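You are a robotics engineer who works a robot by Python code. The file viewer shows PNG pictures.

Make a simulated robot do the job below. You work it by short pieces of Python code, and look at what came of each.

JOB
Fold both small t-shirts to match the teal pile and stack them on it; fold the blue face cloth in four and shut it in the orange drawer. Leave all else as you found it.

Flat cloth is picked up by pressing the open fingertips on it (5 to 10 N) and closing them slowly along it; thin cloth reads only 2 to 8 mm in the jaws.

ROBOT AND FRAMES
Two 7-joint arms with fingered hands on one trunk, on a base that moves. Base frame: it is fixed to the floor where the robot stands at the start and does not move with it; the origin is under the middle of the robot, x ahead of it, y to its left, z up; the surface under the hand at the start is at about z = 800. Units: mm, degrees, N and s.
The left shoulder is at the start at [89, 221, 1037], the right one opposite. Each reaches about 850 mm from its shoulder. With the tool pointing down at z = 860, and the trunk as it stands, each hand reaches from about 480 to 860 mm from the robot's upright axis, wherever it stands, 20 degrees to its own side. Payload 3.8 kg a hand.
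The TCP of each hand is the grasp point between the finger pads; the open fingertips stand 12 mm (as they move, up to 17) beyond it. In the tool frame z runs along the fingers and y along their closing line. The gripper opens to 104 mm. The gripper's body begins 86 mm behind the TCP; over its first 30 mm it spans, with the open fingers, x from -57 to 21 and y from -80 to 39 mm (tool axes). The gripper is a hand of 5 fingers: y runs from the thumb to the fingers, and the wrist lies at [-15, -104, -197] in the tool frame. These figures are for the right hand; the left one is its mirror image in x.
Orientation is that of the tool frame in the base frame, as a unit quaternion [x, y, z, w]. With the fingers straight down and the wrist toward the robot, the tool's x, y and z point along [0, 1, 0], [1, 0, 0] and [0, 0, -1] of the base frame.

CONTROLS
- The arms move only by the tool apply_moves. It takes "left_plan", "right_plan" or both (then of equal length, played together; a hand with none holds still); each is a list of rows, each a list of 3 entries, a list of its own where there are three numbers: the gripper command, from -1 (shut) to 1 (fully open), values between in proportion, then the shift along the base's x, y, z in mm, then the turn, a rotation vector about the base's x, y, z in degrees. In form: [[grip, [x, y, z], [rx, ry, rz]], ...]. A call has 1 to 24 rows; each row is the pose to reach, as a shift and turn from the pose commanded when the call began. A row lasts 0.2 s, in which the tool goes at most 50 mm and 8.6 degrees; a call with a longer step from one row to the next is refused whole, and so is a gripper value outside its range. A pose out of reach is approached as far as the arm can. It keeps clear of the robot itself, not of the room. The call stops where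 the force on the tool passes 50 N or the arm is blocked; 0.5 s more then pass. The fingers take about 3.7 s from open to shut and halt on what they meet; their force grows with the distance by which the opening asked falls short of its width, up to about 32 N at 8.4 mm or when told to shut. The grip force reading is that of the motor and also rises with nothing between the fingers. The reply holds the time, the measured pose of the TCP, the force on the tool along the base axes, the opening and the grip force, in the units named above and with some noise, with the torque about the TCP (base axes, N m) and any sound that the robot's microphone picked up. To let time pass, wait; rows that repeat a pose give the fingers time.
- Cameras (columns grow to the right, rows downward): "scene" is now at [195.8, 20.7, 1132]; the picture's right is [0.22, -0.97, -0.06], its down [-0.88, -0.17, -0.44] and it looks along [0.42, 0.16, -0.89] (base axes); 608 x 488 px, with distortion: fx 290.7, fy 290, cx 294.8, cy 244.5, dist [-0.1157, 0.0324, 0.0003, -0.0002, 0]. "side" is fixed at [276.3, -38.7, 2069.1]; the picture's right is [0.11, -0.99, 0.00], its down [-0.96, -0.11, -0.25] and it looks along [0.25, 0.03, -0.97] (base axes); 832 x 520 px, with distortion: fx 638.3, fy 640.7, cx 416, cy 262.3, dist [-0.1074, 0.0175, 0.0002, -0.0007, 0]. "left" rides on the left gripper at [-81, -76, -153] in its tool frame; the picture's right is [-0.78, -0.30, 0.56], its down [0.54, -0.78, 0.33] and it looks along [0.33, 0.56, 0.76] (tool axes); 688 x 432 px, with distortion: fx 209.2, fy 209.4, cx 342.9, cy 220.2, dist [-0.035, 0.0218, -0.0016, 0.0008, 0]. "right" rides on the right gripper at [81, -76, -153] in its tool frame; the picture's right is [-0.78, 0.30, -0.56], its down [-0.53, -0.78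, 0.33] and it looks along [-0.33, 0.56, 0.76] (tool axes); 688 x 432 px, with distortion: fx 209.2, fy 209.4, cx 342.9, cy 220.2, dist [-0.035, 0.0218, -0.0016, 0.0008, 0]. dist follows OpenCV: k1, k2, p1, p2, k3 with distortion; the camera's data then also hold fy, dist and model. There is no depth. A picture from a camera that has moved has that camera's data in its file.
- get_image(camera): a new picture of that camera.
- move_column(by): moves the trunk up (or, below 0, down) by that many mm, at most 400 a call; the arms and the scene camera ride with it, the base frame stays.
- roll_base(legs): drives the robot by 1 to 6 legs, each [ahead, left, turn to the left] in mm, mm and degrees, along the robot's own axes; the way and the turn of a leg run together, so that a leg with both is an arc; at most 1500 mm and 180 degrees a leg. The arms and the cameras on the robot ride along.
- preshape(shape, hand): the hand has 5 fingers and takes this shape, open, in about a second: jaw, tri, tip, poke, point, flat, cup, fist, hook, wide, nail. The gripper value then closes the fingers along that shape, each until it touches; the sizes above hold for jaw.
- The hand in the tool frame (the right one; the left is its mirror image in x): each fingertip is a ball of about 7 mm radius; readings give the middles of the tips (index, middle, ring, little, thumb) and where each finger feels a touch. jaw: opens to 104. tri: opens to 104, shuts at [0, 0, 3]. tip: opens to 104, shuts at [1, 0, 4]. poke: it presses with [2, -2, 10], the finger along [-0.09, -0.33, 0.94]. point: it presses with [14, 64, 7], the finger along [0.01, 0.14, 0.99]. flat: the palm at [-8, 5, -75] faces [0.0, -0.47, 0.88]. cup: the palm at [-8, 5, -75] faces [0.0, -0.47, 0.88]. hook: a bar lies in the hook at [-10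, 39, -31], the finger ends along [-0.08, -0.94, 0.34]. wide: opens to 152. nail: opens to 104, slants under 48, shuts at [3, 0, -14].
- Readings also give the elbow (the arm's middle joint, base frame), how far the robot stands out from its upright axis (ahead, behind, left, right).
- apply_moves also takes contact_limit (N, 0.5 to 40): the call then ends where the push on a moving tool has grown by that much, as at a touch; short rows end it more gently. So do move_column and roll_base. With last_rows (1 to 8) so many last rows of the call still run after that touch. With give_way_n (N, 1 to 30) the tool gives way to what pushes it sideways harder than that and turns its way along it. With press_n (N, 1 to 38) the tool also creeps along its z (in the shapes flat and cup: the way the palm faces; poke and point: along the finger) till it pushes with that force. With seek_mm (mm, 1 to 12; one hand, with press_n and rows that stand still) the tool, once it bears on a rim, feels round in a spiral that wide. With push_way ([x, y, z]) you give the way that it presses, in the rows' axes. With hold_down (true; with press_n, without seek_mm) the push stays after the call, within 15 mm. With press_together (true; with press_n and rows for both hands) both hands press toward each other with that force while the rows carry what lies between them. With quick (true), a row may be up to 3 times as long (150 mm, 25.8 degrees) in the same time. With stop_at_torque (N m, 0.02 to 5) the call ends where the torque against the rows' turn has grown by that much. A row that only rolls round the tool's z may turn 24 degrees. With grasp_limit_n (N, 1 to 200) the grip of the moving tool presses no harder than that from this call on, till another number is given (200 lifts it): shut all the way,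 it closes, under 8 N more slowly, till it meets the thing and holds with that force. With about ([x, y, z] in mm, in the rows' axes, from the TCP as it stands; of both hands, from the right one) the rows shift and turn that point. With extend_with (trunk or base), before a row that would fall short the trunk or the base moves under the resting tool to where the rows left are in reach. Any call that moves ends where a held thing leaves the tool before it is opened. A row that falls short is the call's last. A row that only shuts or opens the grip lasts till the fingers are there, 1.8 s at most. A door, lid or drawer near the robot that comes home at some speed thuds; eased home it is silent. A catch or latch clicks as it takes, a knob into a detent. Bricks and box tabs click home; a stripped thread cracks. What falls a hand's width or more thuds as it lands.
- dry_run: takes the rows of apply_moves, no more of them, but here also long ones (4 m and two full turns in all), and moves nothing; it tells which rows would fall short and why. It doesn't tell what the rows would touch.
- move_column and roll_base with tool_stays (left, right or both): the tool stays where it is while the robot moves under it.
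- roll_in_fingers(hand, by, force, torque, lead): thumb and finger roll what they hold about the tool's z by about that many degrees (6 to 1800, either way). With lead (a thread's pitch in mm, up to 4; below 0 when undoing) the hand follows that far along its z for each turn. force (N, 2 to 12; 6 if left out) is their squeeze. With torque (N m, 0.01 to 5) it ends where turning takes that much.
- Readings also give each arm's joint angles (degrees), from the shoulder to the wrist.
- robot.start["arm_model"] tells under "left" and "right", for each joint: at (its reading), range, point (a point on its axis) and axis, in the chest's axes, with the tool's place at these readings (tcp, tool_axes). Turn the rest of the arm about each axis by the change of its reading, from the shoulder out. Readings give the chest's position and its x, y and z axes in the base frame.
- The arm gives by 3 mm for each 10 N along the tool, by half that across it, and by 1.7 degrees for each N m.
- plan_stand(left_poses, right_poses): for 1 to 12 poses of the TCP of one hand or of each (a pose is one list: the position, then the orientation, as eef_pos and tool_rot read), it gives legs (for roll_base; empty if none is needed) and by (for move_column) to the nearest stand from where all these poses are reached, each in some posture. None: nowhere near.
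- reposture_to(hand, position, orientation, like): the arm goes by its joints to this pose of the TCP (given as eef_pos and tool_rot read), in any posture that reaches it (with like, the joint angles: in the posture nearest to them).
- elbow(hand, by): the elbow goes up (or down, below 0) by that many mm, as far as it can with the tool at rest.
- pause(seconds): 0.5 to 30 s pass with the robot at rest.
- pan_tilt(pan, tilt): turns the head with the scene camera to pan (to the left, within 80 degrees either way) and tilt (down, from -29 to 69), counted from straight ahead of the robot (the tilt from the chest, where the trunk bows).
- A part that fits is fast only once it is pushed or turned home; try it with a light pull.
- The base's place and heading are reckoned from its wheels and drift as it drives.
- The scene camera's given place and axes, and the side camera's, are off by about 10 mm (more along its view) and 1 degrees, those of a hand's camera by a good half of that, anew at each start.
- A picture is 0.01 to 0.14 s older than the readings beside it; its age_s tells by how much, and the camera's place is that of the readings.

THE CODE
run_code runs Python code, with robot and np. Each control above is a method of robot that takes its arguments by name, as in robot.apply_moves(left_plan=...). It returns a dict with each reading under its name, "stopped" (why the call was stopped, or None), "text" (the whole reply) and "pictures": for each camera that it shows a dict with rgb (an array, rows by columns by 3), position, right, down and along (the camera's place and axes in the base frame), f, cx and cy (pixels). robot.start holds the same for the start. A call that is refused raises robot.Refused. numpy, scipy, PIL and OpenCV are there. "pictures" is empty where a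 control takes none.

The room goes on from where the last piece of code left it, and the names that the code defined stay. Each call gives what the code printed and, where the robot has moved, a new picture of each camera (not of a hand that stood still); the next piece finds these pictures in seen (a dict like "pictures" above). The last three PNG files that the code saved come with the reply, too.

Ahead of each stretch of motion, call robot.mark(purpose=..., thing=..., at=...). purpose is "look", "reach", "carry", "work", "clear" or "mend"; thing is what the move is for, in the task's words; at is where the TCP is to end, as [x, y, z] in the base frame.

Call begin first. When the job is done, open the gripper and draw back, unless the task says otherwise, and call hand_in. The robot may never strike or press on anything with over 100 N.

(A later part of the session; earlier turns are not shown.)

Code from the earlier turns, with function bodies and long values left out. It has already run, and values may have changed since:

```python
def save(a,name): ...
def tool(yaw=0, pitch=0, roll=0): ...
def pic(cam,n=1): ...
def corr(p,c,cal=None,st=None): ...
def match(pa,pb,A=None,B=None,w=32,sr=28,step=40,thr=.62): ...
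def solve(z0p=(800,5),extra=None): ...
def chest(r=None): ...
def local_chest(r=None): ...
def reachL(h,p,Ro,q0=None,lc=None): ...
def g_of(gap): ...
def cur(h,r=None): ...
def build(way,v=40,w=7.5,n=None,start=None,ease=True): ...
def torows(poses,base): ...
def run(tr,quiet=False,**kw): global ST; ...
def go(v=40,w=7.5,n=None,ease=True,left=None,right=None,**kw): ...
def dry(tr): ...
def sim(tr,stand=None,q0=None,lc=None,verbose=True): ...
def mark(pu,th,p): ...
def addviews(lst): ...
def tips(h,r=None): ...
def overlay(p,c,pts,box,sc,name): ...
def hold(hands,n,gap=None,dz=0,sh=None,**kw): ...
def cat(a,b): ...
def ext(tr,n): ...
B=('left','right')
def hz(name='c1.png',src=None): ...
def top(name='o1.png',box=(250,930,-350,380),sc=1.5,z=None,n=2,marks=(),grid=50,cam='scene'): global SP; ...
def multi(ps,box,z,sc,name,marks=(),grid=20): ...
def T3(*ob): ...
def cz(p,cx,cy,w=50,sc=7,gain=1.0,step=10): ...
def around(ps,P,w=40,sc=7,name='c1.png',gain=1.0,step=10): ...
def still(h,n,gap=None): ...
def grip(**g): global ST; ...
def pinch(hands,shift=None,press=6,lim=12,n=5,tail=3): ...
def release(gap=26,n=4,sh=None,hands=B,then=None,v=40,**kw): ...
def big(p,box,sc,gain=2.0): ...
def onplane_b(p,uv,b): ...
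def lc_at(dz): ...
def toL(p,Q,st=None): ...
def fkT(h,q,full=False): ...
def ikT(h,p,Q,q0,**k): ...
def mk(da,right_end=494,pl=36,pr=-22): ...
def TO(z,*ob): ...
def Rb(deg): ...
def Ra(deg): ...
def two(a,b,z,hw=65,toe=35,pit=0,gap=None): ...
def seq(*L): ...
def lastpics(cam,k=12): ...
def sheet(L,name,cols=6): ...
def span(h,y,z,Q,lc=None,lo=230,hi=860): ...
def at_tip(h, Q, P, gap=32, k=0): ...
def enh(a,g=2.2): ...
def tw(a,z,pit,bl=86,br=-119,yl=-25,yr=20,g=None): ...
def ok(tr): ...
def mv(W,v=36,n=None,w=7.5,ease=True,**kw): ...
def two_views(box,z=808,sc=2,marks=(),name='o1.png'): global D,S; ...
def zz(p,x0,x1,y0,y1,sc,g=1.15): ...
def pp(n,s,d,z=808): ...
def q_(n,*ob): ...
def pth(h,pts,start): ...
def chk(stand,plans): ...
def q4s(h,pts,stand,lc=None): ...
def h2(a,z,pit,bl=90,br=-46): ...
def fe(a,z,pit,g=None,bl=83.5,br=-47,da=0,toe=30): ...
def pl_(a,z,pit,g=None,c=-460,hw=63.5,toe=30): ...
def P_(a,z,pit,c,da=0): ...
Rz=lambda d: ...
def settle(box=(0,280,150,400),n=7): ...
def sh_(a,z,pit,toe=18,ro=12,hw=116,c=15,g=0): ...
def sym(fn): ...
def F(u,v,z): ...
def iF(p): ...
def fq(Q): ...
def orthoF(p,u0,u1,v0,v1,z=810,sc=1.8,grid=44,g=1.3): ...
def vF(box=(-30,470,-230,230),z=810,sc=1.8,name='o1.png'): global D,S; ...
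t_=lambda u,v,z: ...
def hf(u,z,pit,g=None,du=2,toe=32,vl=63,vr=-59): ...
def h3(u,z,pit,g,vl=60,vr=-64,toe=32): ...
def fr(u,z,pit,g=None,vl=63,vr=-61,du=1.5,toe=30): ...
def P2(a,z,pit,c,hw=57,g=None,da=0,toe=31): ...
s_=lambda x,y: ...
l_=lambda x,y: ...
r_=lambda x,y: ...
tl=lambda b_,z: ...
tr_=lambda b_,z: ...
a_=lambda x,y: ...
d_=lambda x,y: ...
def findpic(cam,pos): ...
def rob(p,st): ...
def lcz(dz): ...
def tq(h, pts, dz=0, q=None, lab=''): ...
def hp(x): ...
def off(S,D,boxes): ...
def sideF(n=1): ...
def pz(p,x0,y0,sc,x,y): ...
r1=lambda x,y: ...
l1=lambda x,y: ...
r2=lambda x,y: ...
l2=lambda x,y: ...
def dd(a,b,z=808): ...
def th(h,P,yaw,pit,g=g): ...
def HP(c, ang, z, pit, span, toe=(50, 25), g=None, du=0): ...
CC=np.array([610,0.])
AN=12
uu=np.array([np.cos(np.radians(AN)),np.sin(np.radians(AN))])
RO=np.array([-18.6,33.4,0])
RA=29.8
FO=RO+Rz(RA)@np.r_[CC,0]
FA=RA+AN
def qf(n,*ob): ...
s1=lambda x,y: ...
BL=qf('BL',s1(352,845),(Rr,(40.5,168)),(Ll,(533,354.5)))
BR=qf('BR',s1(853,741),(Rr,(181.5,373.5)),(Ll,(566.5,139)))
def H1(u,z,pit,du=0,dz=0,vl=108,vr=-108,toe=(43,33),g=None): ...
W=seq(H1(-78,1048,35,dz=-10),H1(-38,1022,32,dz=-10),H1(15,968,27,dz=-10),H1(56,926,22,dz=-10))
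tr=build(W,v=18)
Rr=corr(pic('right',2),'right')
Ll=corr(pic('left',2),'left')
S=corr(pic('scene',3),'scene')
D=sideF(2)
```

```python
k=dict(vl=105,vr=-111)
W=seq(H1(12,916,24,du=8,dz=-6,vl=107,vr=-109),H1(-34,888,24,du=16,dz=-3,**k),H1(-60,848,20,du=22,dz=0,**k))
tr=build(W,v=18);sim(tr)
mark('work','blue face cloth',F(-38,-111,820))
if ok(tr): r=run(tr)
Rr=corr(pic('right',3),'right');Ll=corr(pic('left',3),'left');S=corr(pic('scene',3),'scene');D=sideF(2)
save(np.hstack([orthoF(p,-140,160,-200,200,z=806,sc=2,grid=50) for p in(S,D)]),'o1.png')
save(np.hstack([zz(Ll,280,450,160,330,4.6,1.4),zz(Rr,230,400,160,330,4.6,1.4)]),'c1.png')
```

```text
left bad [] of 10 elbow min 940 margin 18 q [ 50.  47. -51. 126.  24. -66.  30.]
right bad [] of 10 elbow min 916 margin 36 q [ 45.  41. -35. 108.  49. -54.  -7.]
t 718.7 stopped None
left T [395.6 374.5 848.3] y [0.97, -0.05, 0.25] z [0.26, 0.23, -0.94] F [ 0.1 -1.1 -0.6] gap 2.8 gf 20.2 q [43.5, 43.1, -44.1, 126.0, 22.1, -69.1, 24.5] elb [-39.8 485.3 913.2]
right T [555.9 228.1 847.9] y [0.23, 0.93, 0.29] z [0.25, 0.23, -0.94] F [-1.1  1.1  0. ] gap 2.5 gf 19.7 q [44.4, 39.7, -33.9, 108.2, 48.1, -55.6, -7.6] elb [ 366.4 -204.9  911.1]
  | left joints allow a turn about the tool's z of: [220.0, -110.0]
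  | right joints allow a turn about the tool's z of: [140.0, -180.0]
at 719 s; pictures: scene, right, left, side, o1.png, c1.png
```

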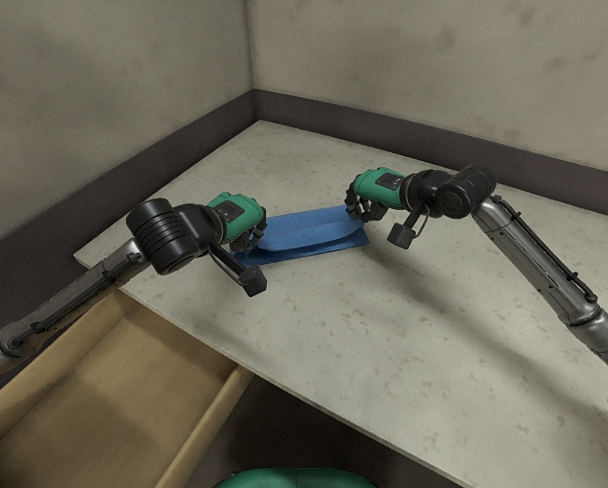

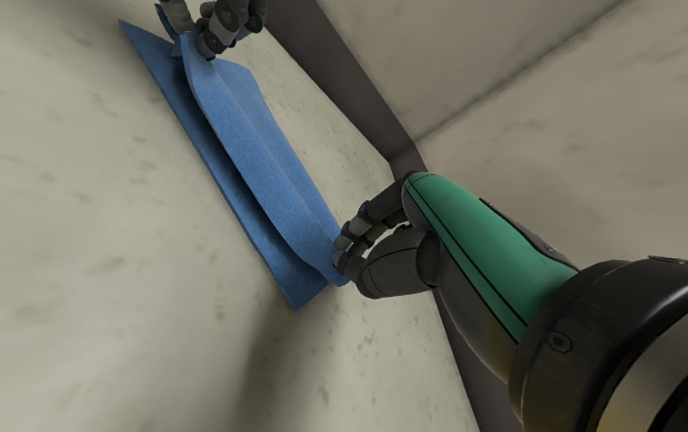

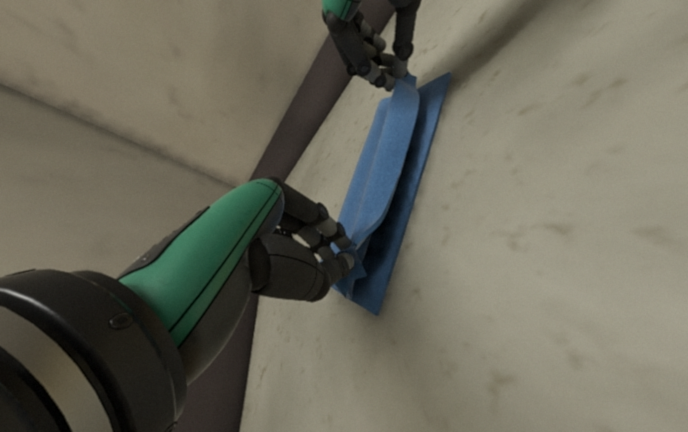

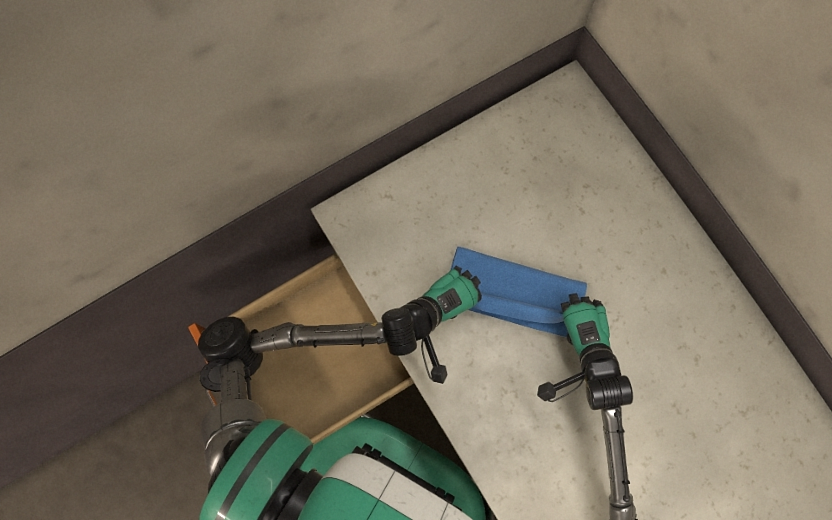

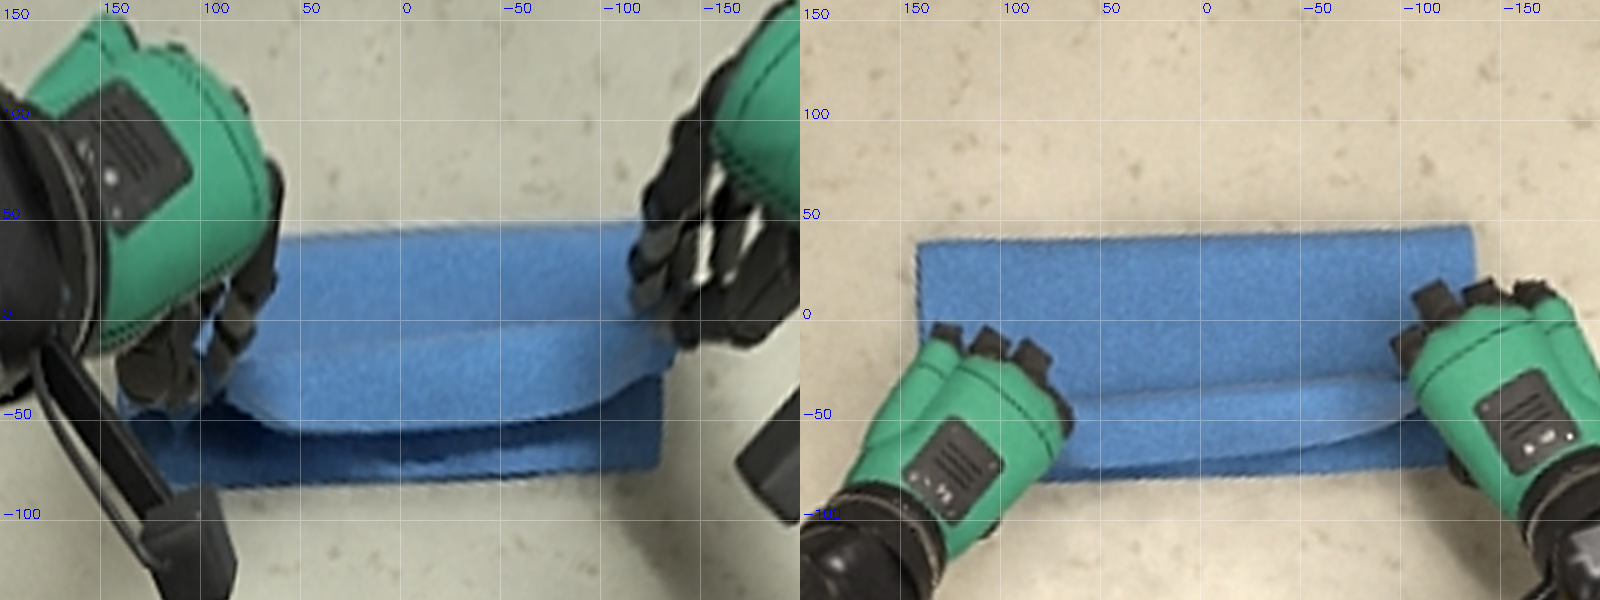

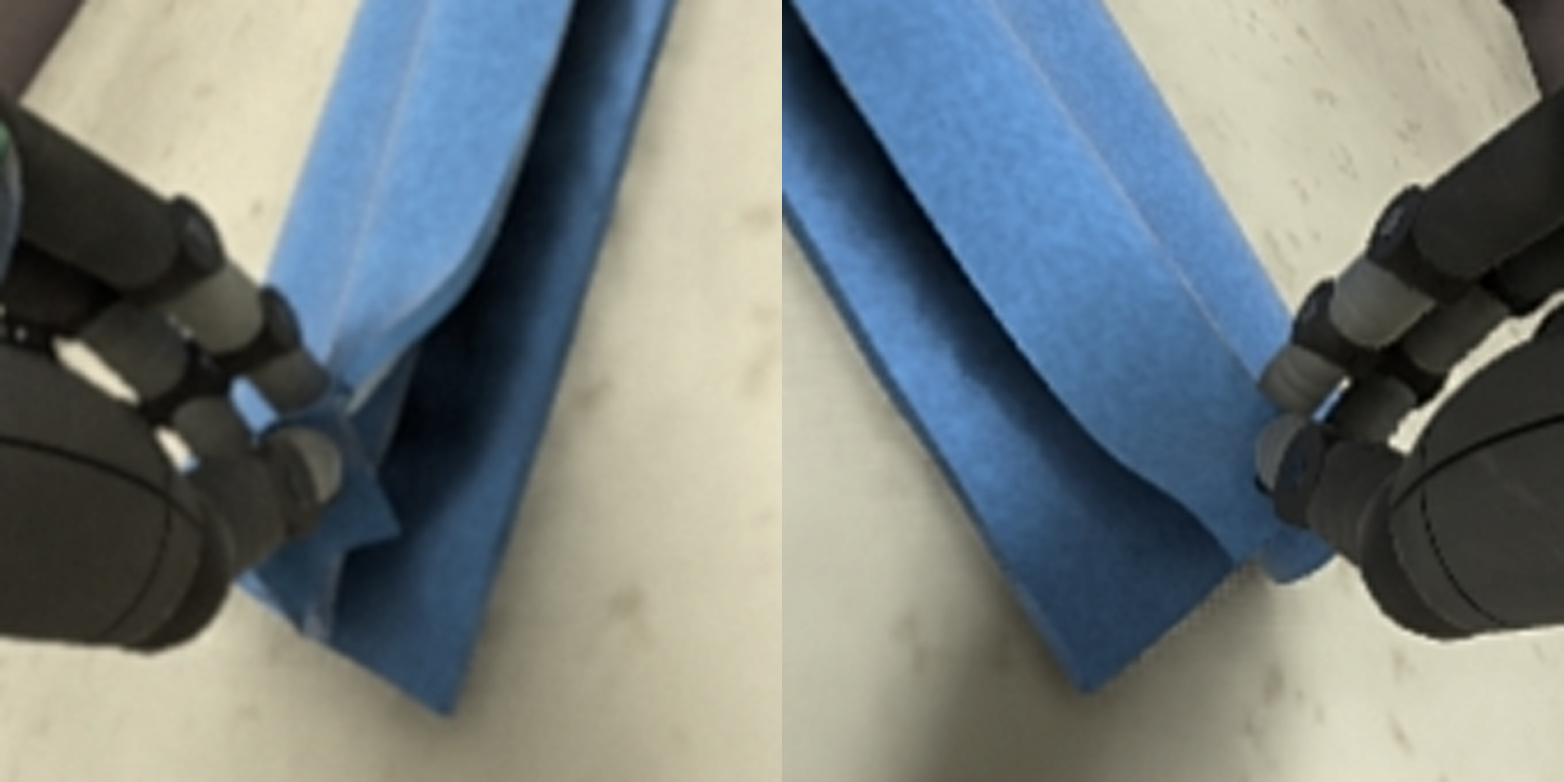

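```python
W=seq(H1(-59,828,16,du=22,**k),H1(-52,821,12,du=22,**k))
r=mv(W,n=5)
Rr=corr(pic('right',3),'right');Ll=corr(pic('left',3),'left');S=corr(pic('scene',3),'scene');D=sideF(2)
save(np.hstack([orthoF(p,-140,160,-200,200,z=808,sc=2,grid=50) for p in(S,D)]),'o1.png')
save(np.hstack([zz(Ll,280,450,160,330,4.6,1.4),zz(Rr,230,400,160,330,4.6,1.4)]),'c1.png')
```

```text
t 720.1 stopped None
left T [402.4 379.5 823.5] y [0.99, -0.03, 0.16] z [0.16, 0.14, -0.98] F [ 0.4 -2.3  3.4] gap 2.8 gf 20.1 q [45.0, 41.3, -43.5, 119.1, 30.8, -68.8, 21.7] elb [-28.7 483.1 913. ]
right T [561.6 234.  822.3] y [0.25, 0.95, 0.18] z [0.15, 0.14, -0.98] F [-2.3  1.1  1.8] gap 2.5 gf 20.0 q [49.0, 36.0, -36.8, 99.9, 52.0, -60.7, -10.2] elb [ 376.4 -181.   913.9]
  | left joints allow a turn about the tool's z of: [200.0, -100.0]
  | right joints allow a turn about the tool's z of: [140.0, -160.0]
at 720 s; pictures: scene, right, left, side, o1.png, c1.png
```

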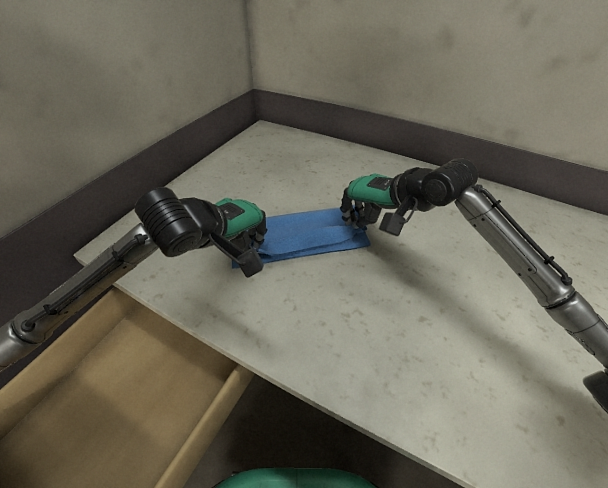

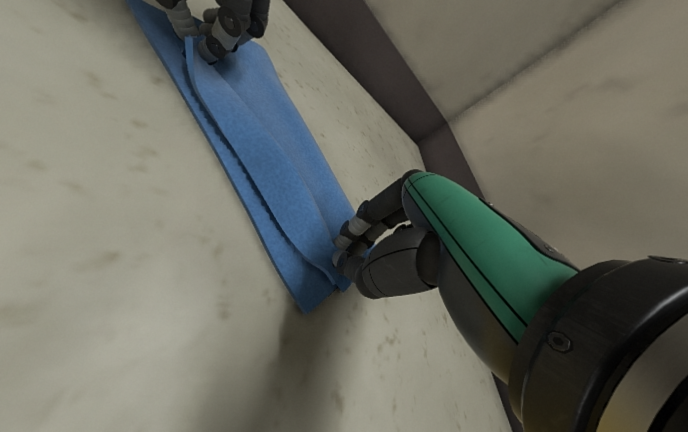

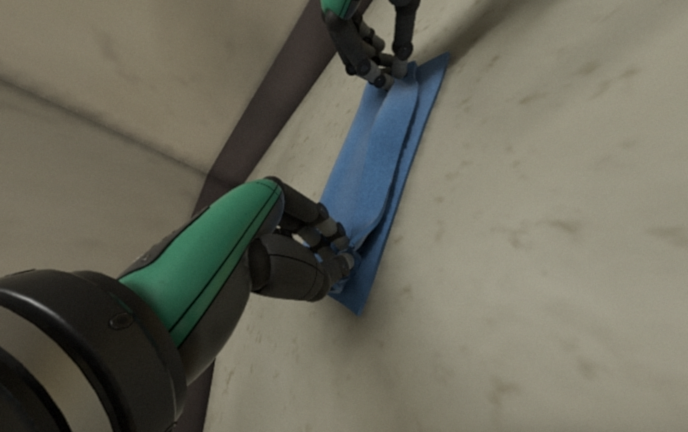

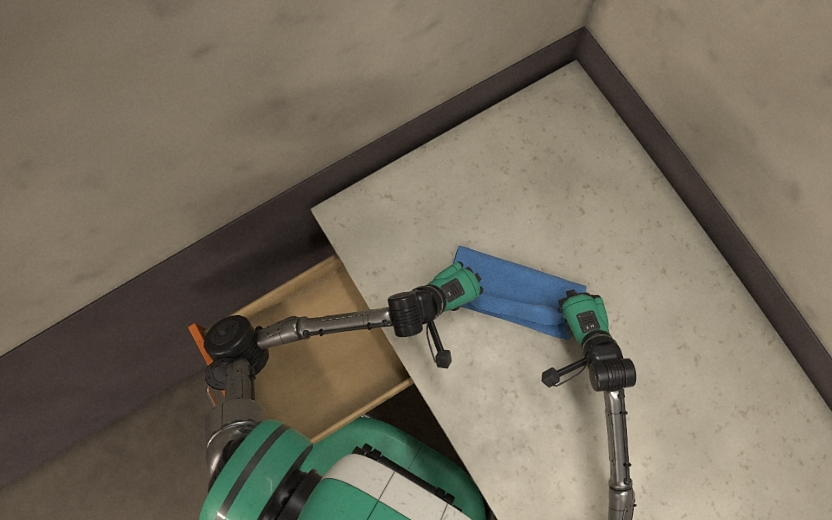

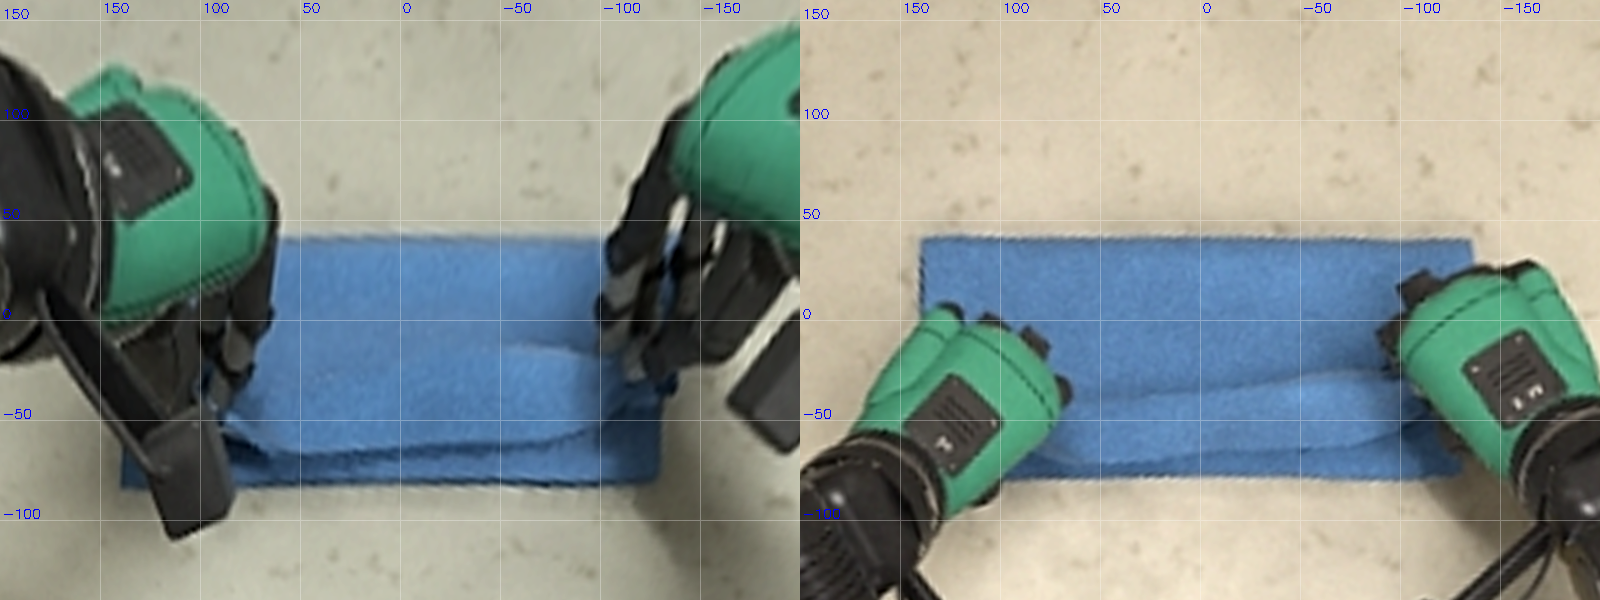

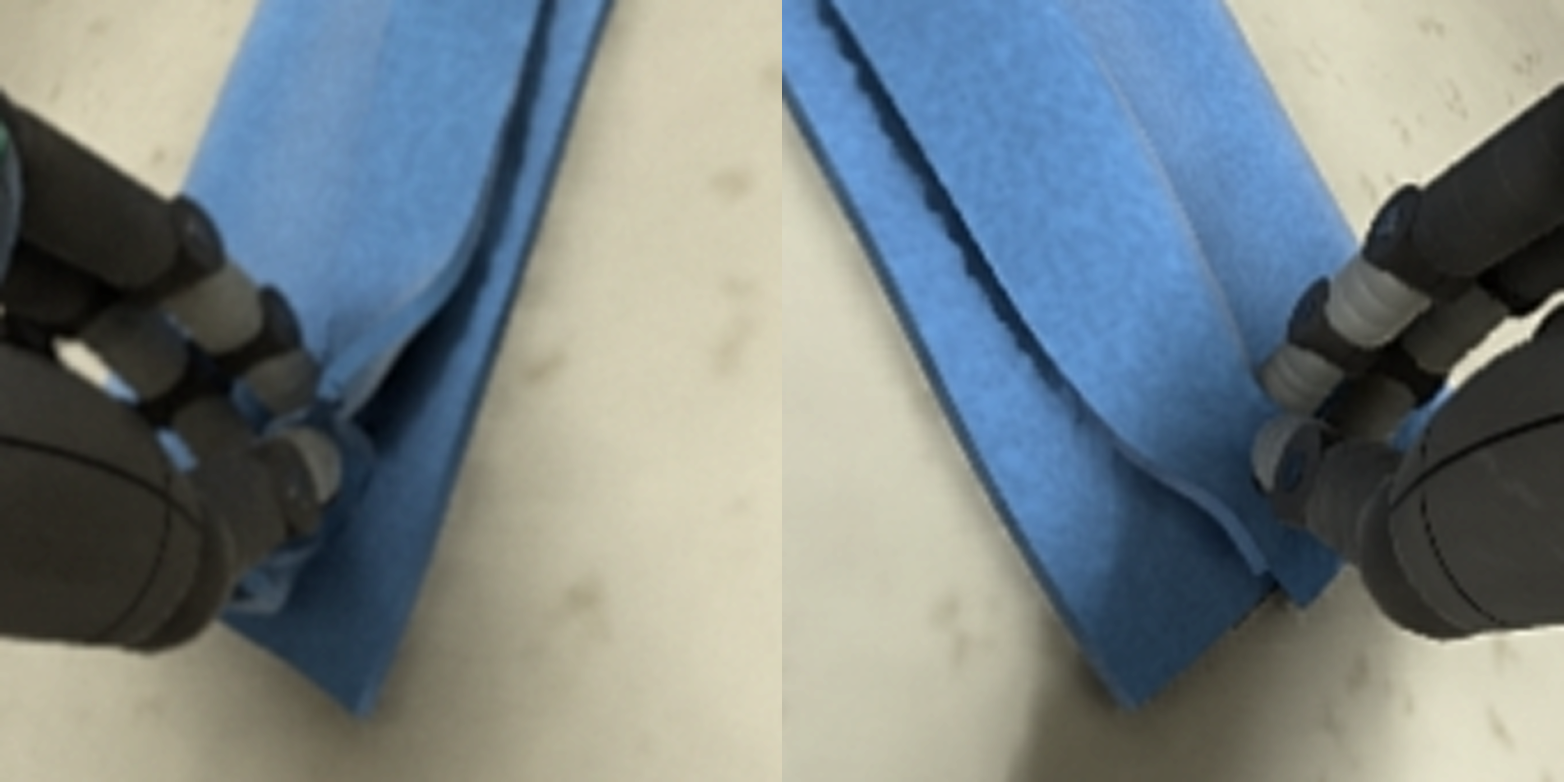

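```python
k=dict(vl=106,vr=-110)
W=seq(H1(-44,848,16,du=20,**k),H1(-12,888,18,du=14,dz=-3,**k),H1(30,914,18,du=8,dz=-6,**k))
W2=seq(H1(-15,888,15,du=15,dz=-3,**k),H1(-42,850,10,du=20,**k))
t1=build(W,v=24);t2=build(W2,v=18,start={h:t1[h][-1][:2] for h in B});tr=cat(t1,t2)
mark('mend','blue face cloth',W2['right'][-1][0])
if ok(tr): r=run(tr)
Rr=corr(pic('right',3),'right');Ll=corr(pic('left',3),'left');S=corr(pic('scene',3),'scene');D=sideF(2)
save(np.hstack([orthoF(p,-140,160,-200,200,z=808,sc=2,grid=50) for p in(S,D)]),'o1.png')
save(np.hstack([zz(Ll,280,450,160,330,4.6,1.4),zz(Rr,230,400,160,330,4.6,1.4)]),'c1.png')
```

```text
t 724.1 stopped None
left T [408.6 389.  848. ] y [0.99, -0.03, 0.12] z [0.12, 0.12, -0.99] F [ 0.5 -1.5 -0.5] gap 2.8 gf 20.0 q [49.5, 40.2, -42.1, 116.9, 36.7, -73.0, 19.6] elb [-12.9 487.1 923.1]
right T [568.9 240.3 848.7] y [0.25, 0.96, 0.15] z [0.13, 0.12, -0.98] F [-1.3  1.5 -0.4] gap 2.2 gf 20.1 q [53.7, 34.1, -36.6, 97.5, 53.7, -65.9, -9.8] elb [ 387.8 -164.9  925. ]
  | left joints allow a turn about the tool's z of: [190.0, -70.0]
  | right joints allow a turn about the tool's z of: [110.0, -120.0]
at 724 s; pictures: scene, right, left, side, o1.png, c1.png
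```

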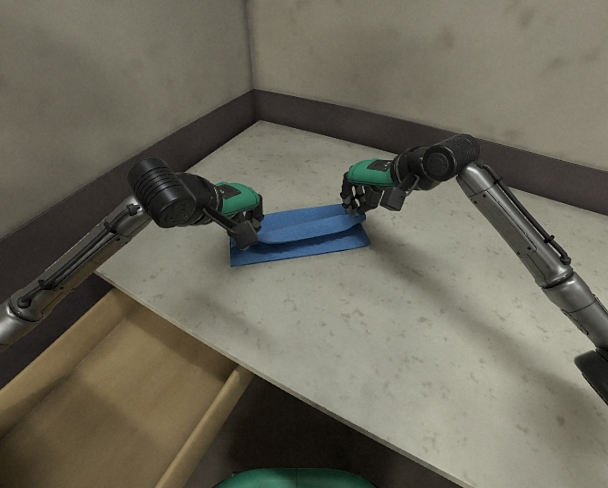

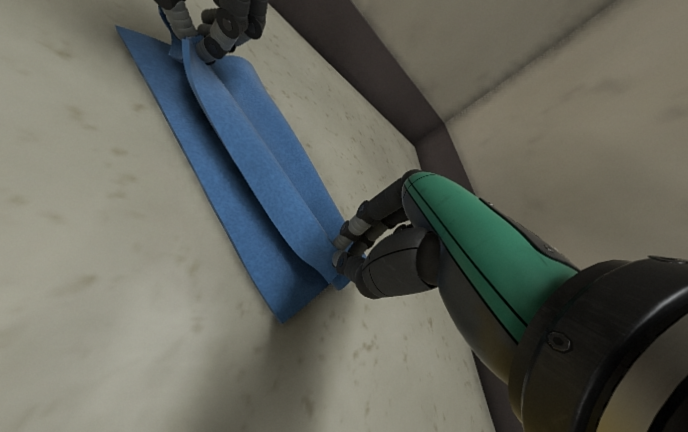

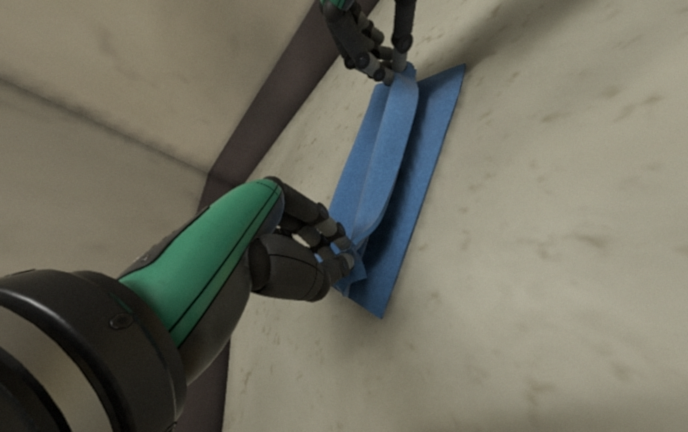

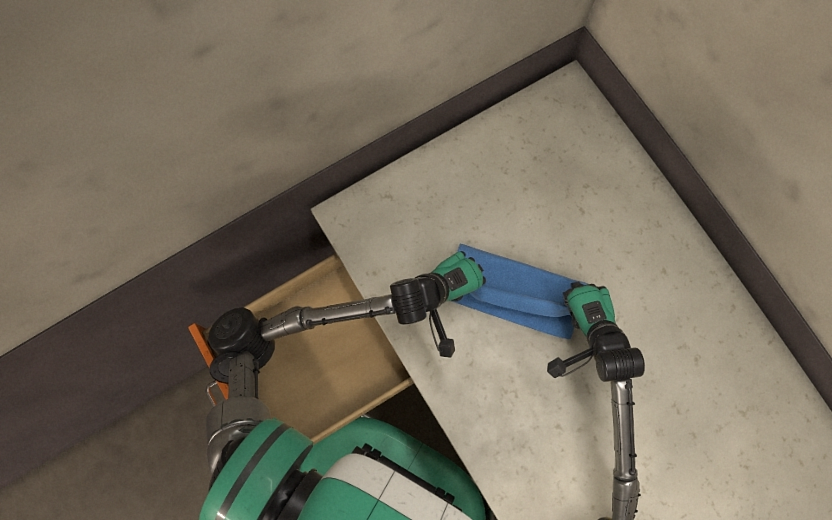

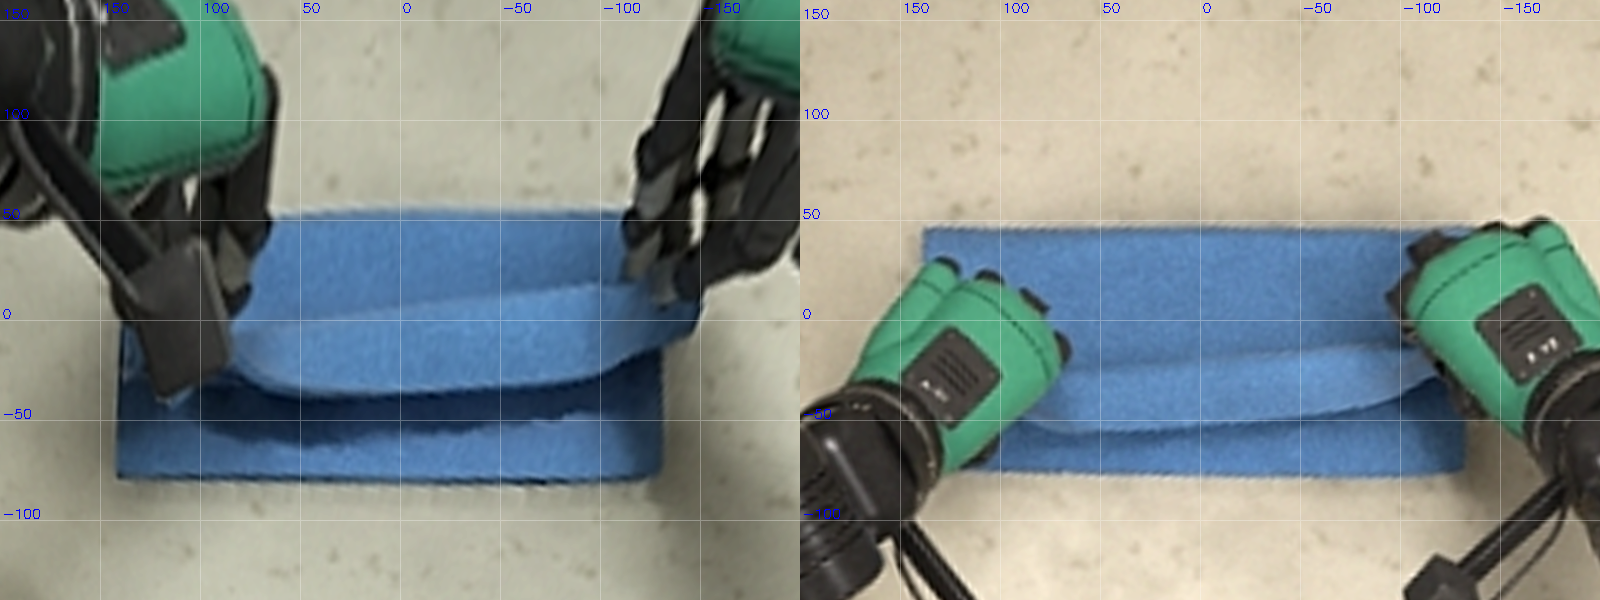

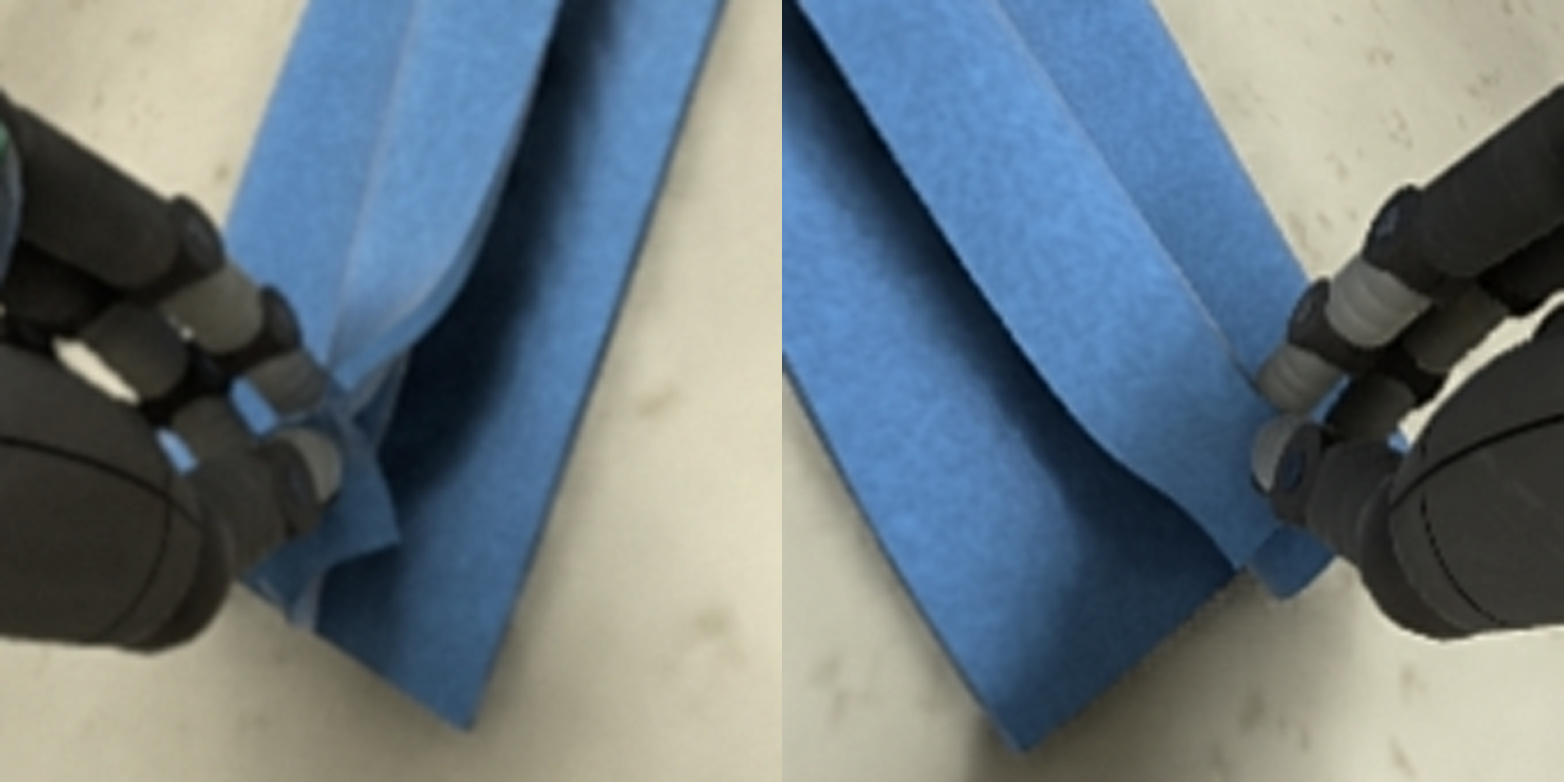

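```python
W=seq(H1(2,888,14,du=14,dz=-2,**k),H1(56,920,16,du=6,dz=-8,**k))
W2=seq(H1(34,892,14,du=10,dz=-4,**k),H1(-12,850,10,du=16,**k))
t1=build(W,v=26);t2=build(W2,v=18,start={h:t1[h][-1][:2] for h in B});tr=cat(t1,t2)
mark('mend','blue face cloth',W2['right'][-1][0])
if ok(tr): r=run(tr)
Rr=corr(pic('right',3),'right');Ll=corr(pic('left',3),'left');S=corr(pic('scene',3),'scene');D=sideF(2)
save(np.hstack([orthoF(p,-140,160,-200,200,z=808,sc=2,grid=50) for p in(S,D)]),'o1.png')
save(np.hstack([zz(Ll,280,450,160,330,4.6,1.4),zz(Rr,230,400,160,330,4.6,1.4)]),'c1.png')
```

```text
t 727.3 stopped None
left T [431.3 407.  850.1] y [0.99, -0.03, 0.13] z [0.13, 0.11, -0.99] F [ 0.2 -0.8 -0.4] gap 2.8 gf 20.0 q [52.4, 38.4, -42.2, 110.8, 38.5, -71.0, 16.4] elb [  2.3 486.9 927.1]
right T [587.  256.6 849.8] y [0.26, 0.96, 0.14] z [0.13, 0.11, -0.99] F [-0.4  0.9  0. ] gap 2.2 gf 19.7 q [57.3, 30.3, -37.3, 90.8, 53.5, -66.0, -12.1] elb [ 393.6 -141.2  930. ]
  | left joints allow a turn about the tool's z of: [180.0, -80.0]
  | right joints allow a turn about the tool's z of: [150.0, -90.0]
at 727 s; pictures: scene, right, left, side, o1.png, c1.png
```

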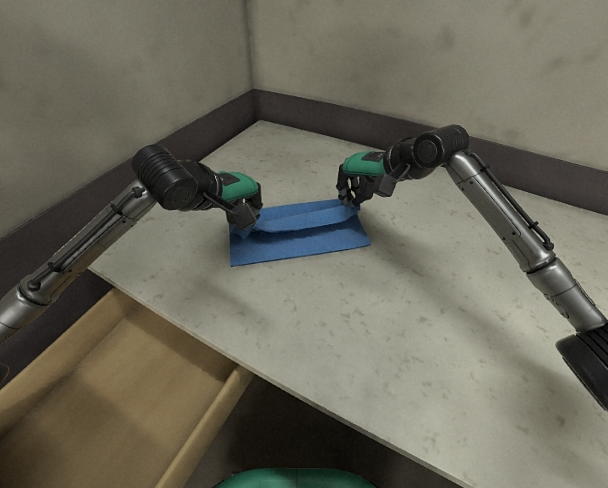

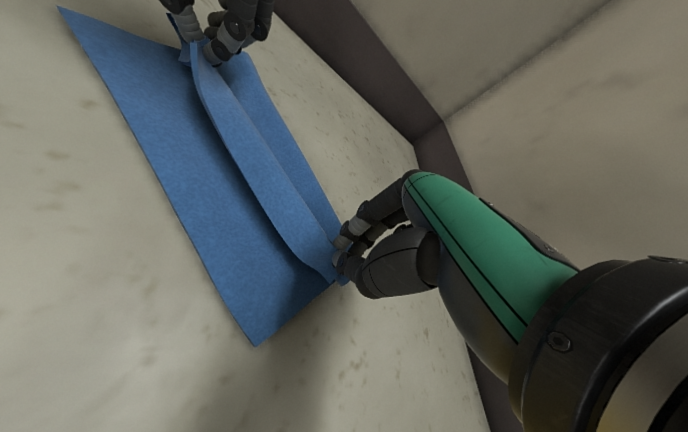

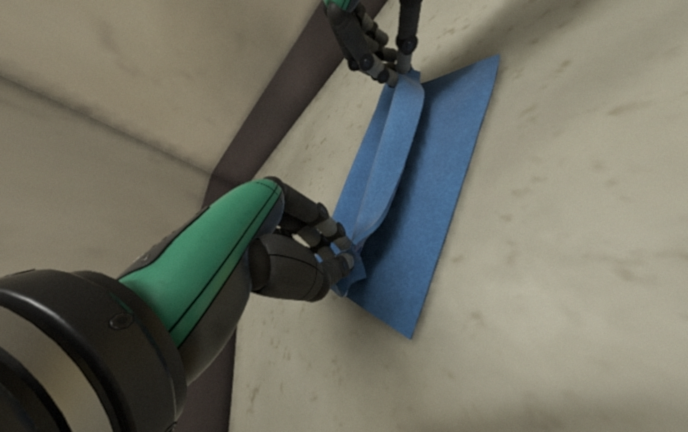

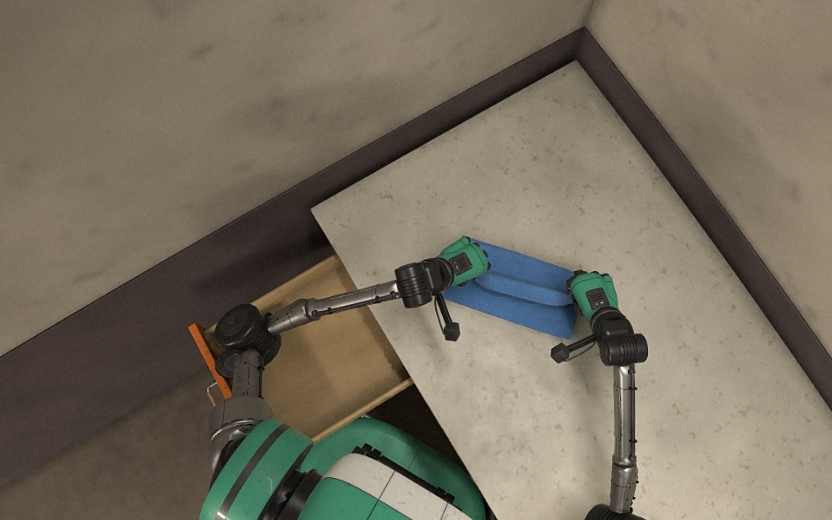

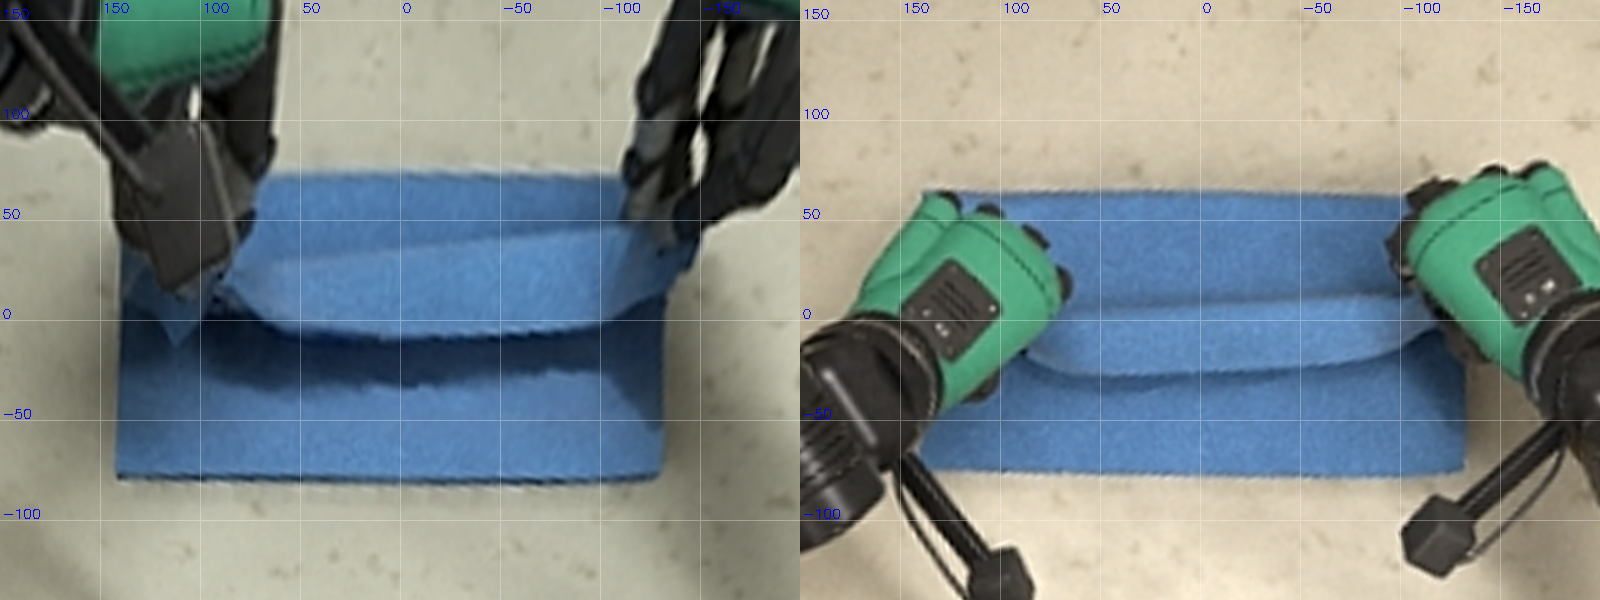

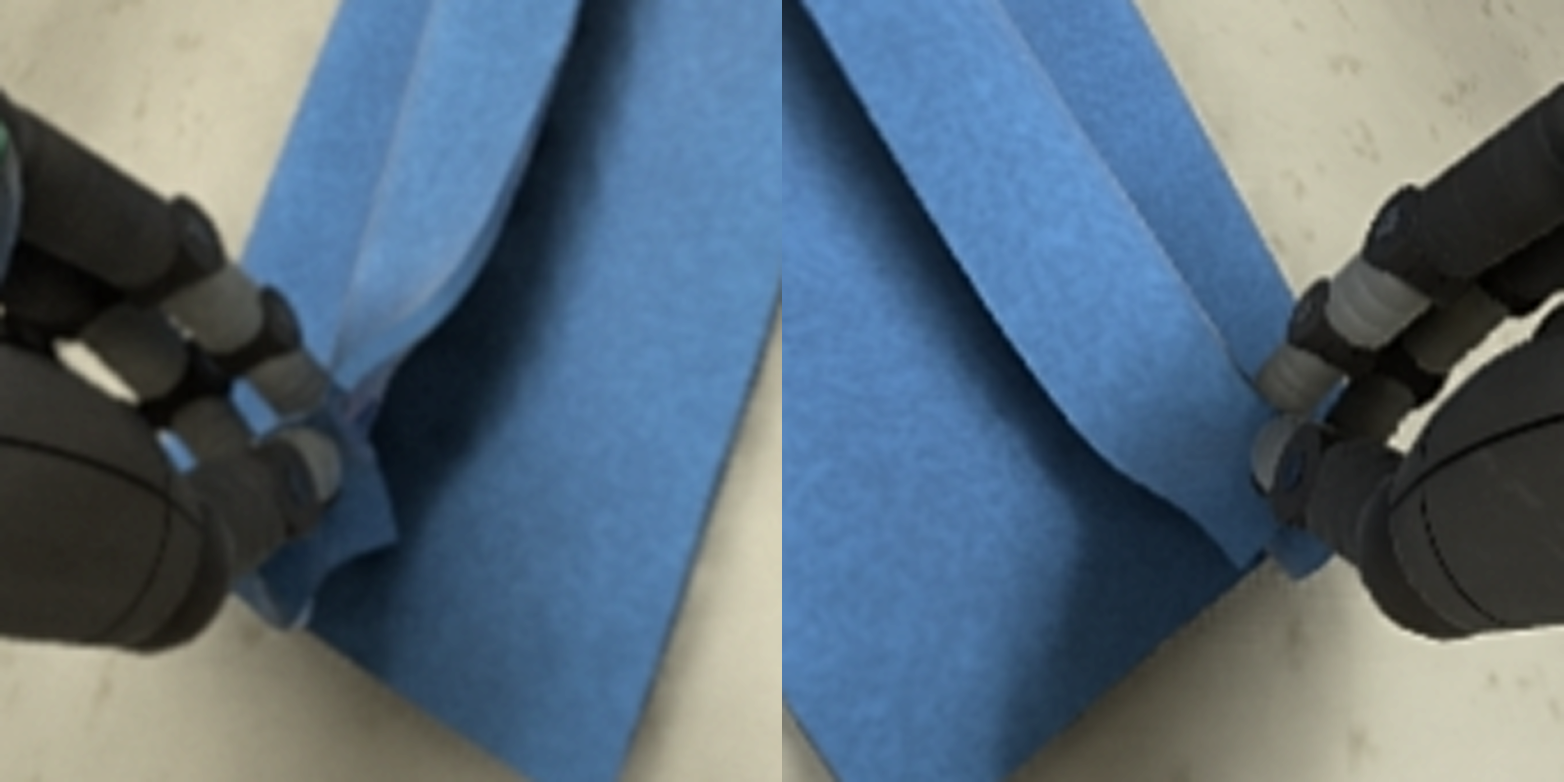

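```python
W=seq(H1(-33,844,-18,du=17,**k))
t1=build(W,n=6)
W2=seq(H1(-40,843,-22,du=17,g=14,**k),H1(-58,850,-20,du=15,g=30,**k))
t2=build(W2,n=6,ease=False,start={h:t1[h][-1][:2] for h in B});tr=cat(t1,t2);sim(tr)
mark('work','blue face cloth',W2['right'][-1][0])
if ok(tr): r=run(tr)
Rr=corr(pic('right',3),'right');Ll=corr(pic('left',3),'left');S=corr(pic('scene',3),'scene');D=sideF(2)
save(np.hstack([orthoF(p,-140,160,-200,200,z=808,sc=2,grid=50) for p in(S,D)]),'o1.png')
save(np.hstack([zz(Ll,280,450,160,330,4.6,1.4),zz(Rr,230,400,160,330,4.6,1.4)]),'c1.png')
```

```text
left bad [] of 12 elbow min 948 margin 35 q [ 79.  44. -68.  97.  80. -73.  22.]
right bad [] of 12 elbow min 948 margin 35 q [ 85.  33. -69.  73.  86. -78.  -5.]
t 730.2 stopped None
left T [395.9 377.  850.1] y [0.97, -0.05, -0.25] z [-0.26, -0.22, -0.94] F [-0.2 -0.9 -0.1] gap 31.6 gf 0.0 q [58.8, 32.0, -39.0, 97.6, 62.2, -90.0, 16.2] elb [ 41.  478.4 936.9]
right T [551.5 225.4 849.8] y [0.22, 0.93, -0.28] z [-0.25, -0.22, -0.94] F [ 0.8  0.4 -0.7] gap 30.5 gf 0.0 q [69.6, 23.8, -41.6, 74.0, 64.6, -91.9, -8.7] elb [413.9 -92.4 969. ]
  | left joints allow a turn about the tool's z of: [100.0, -150.0]
  | right joints allow a turn about the tool's z of: [130.0, -50.0]
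at 730 s; pictures: scene, right, left, side, o1.png, c1.png
```

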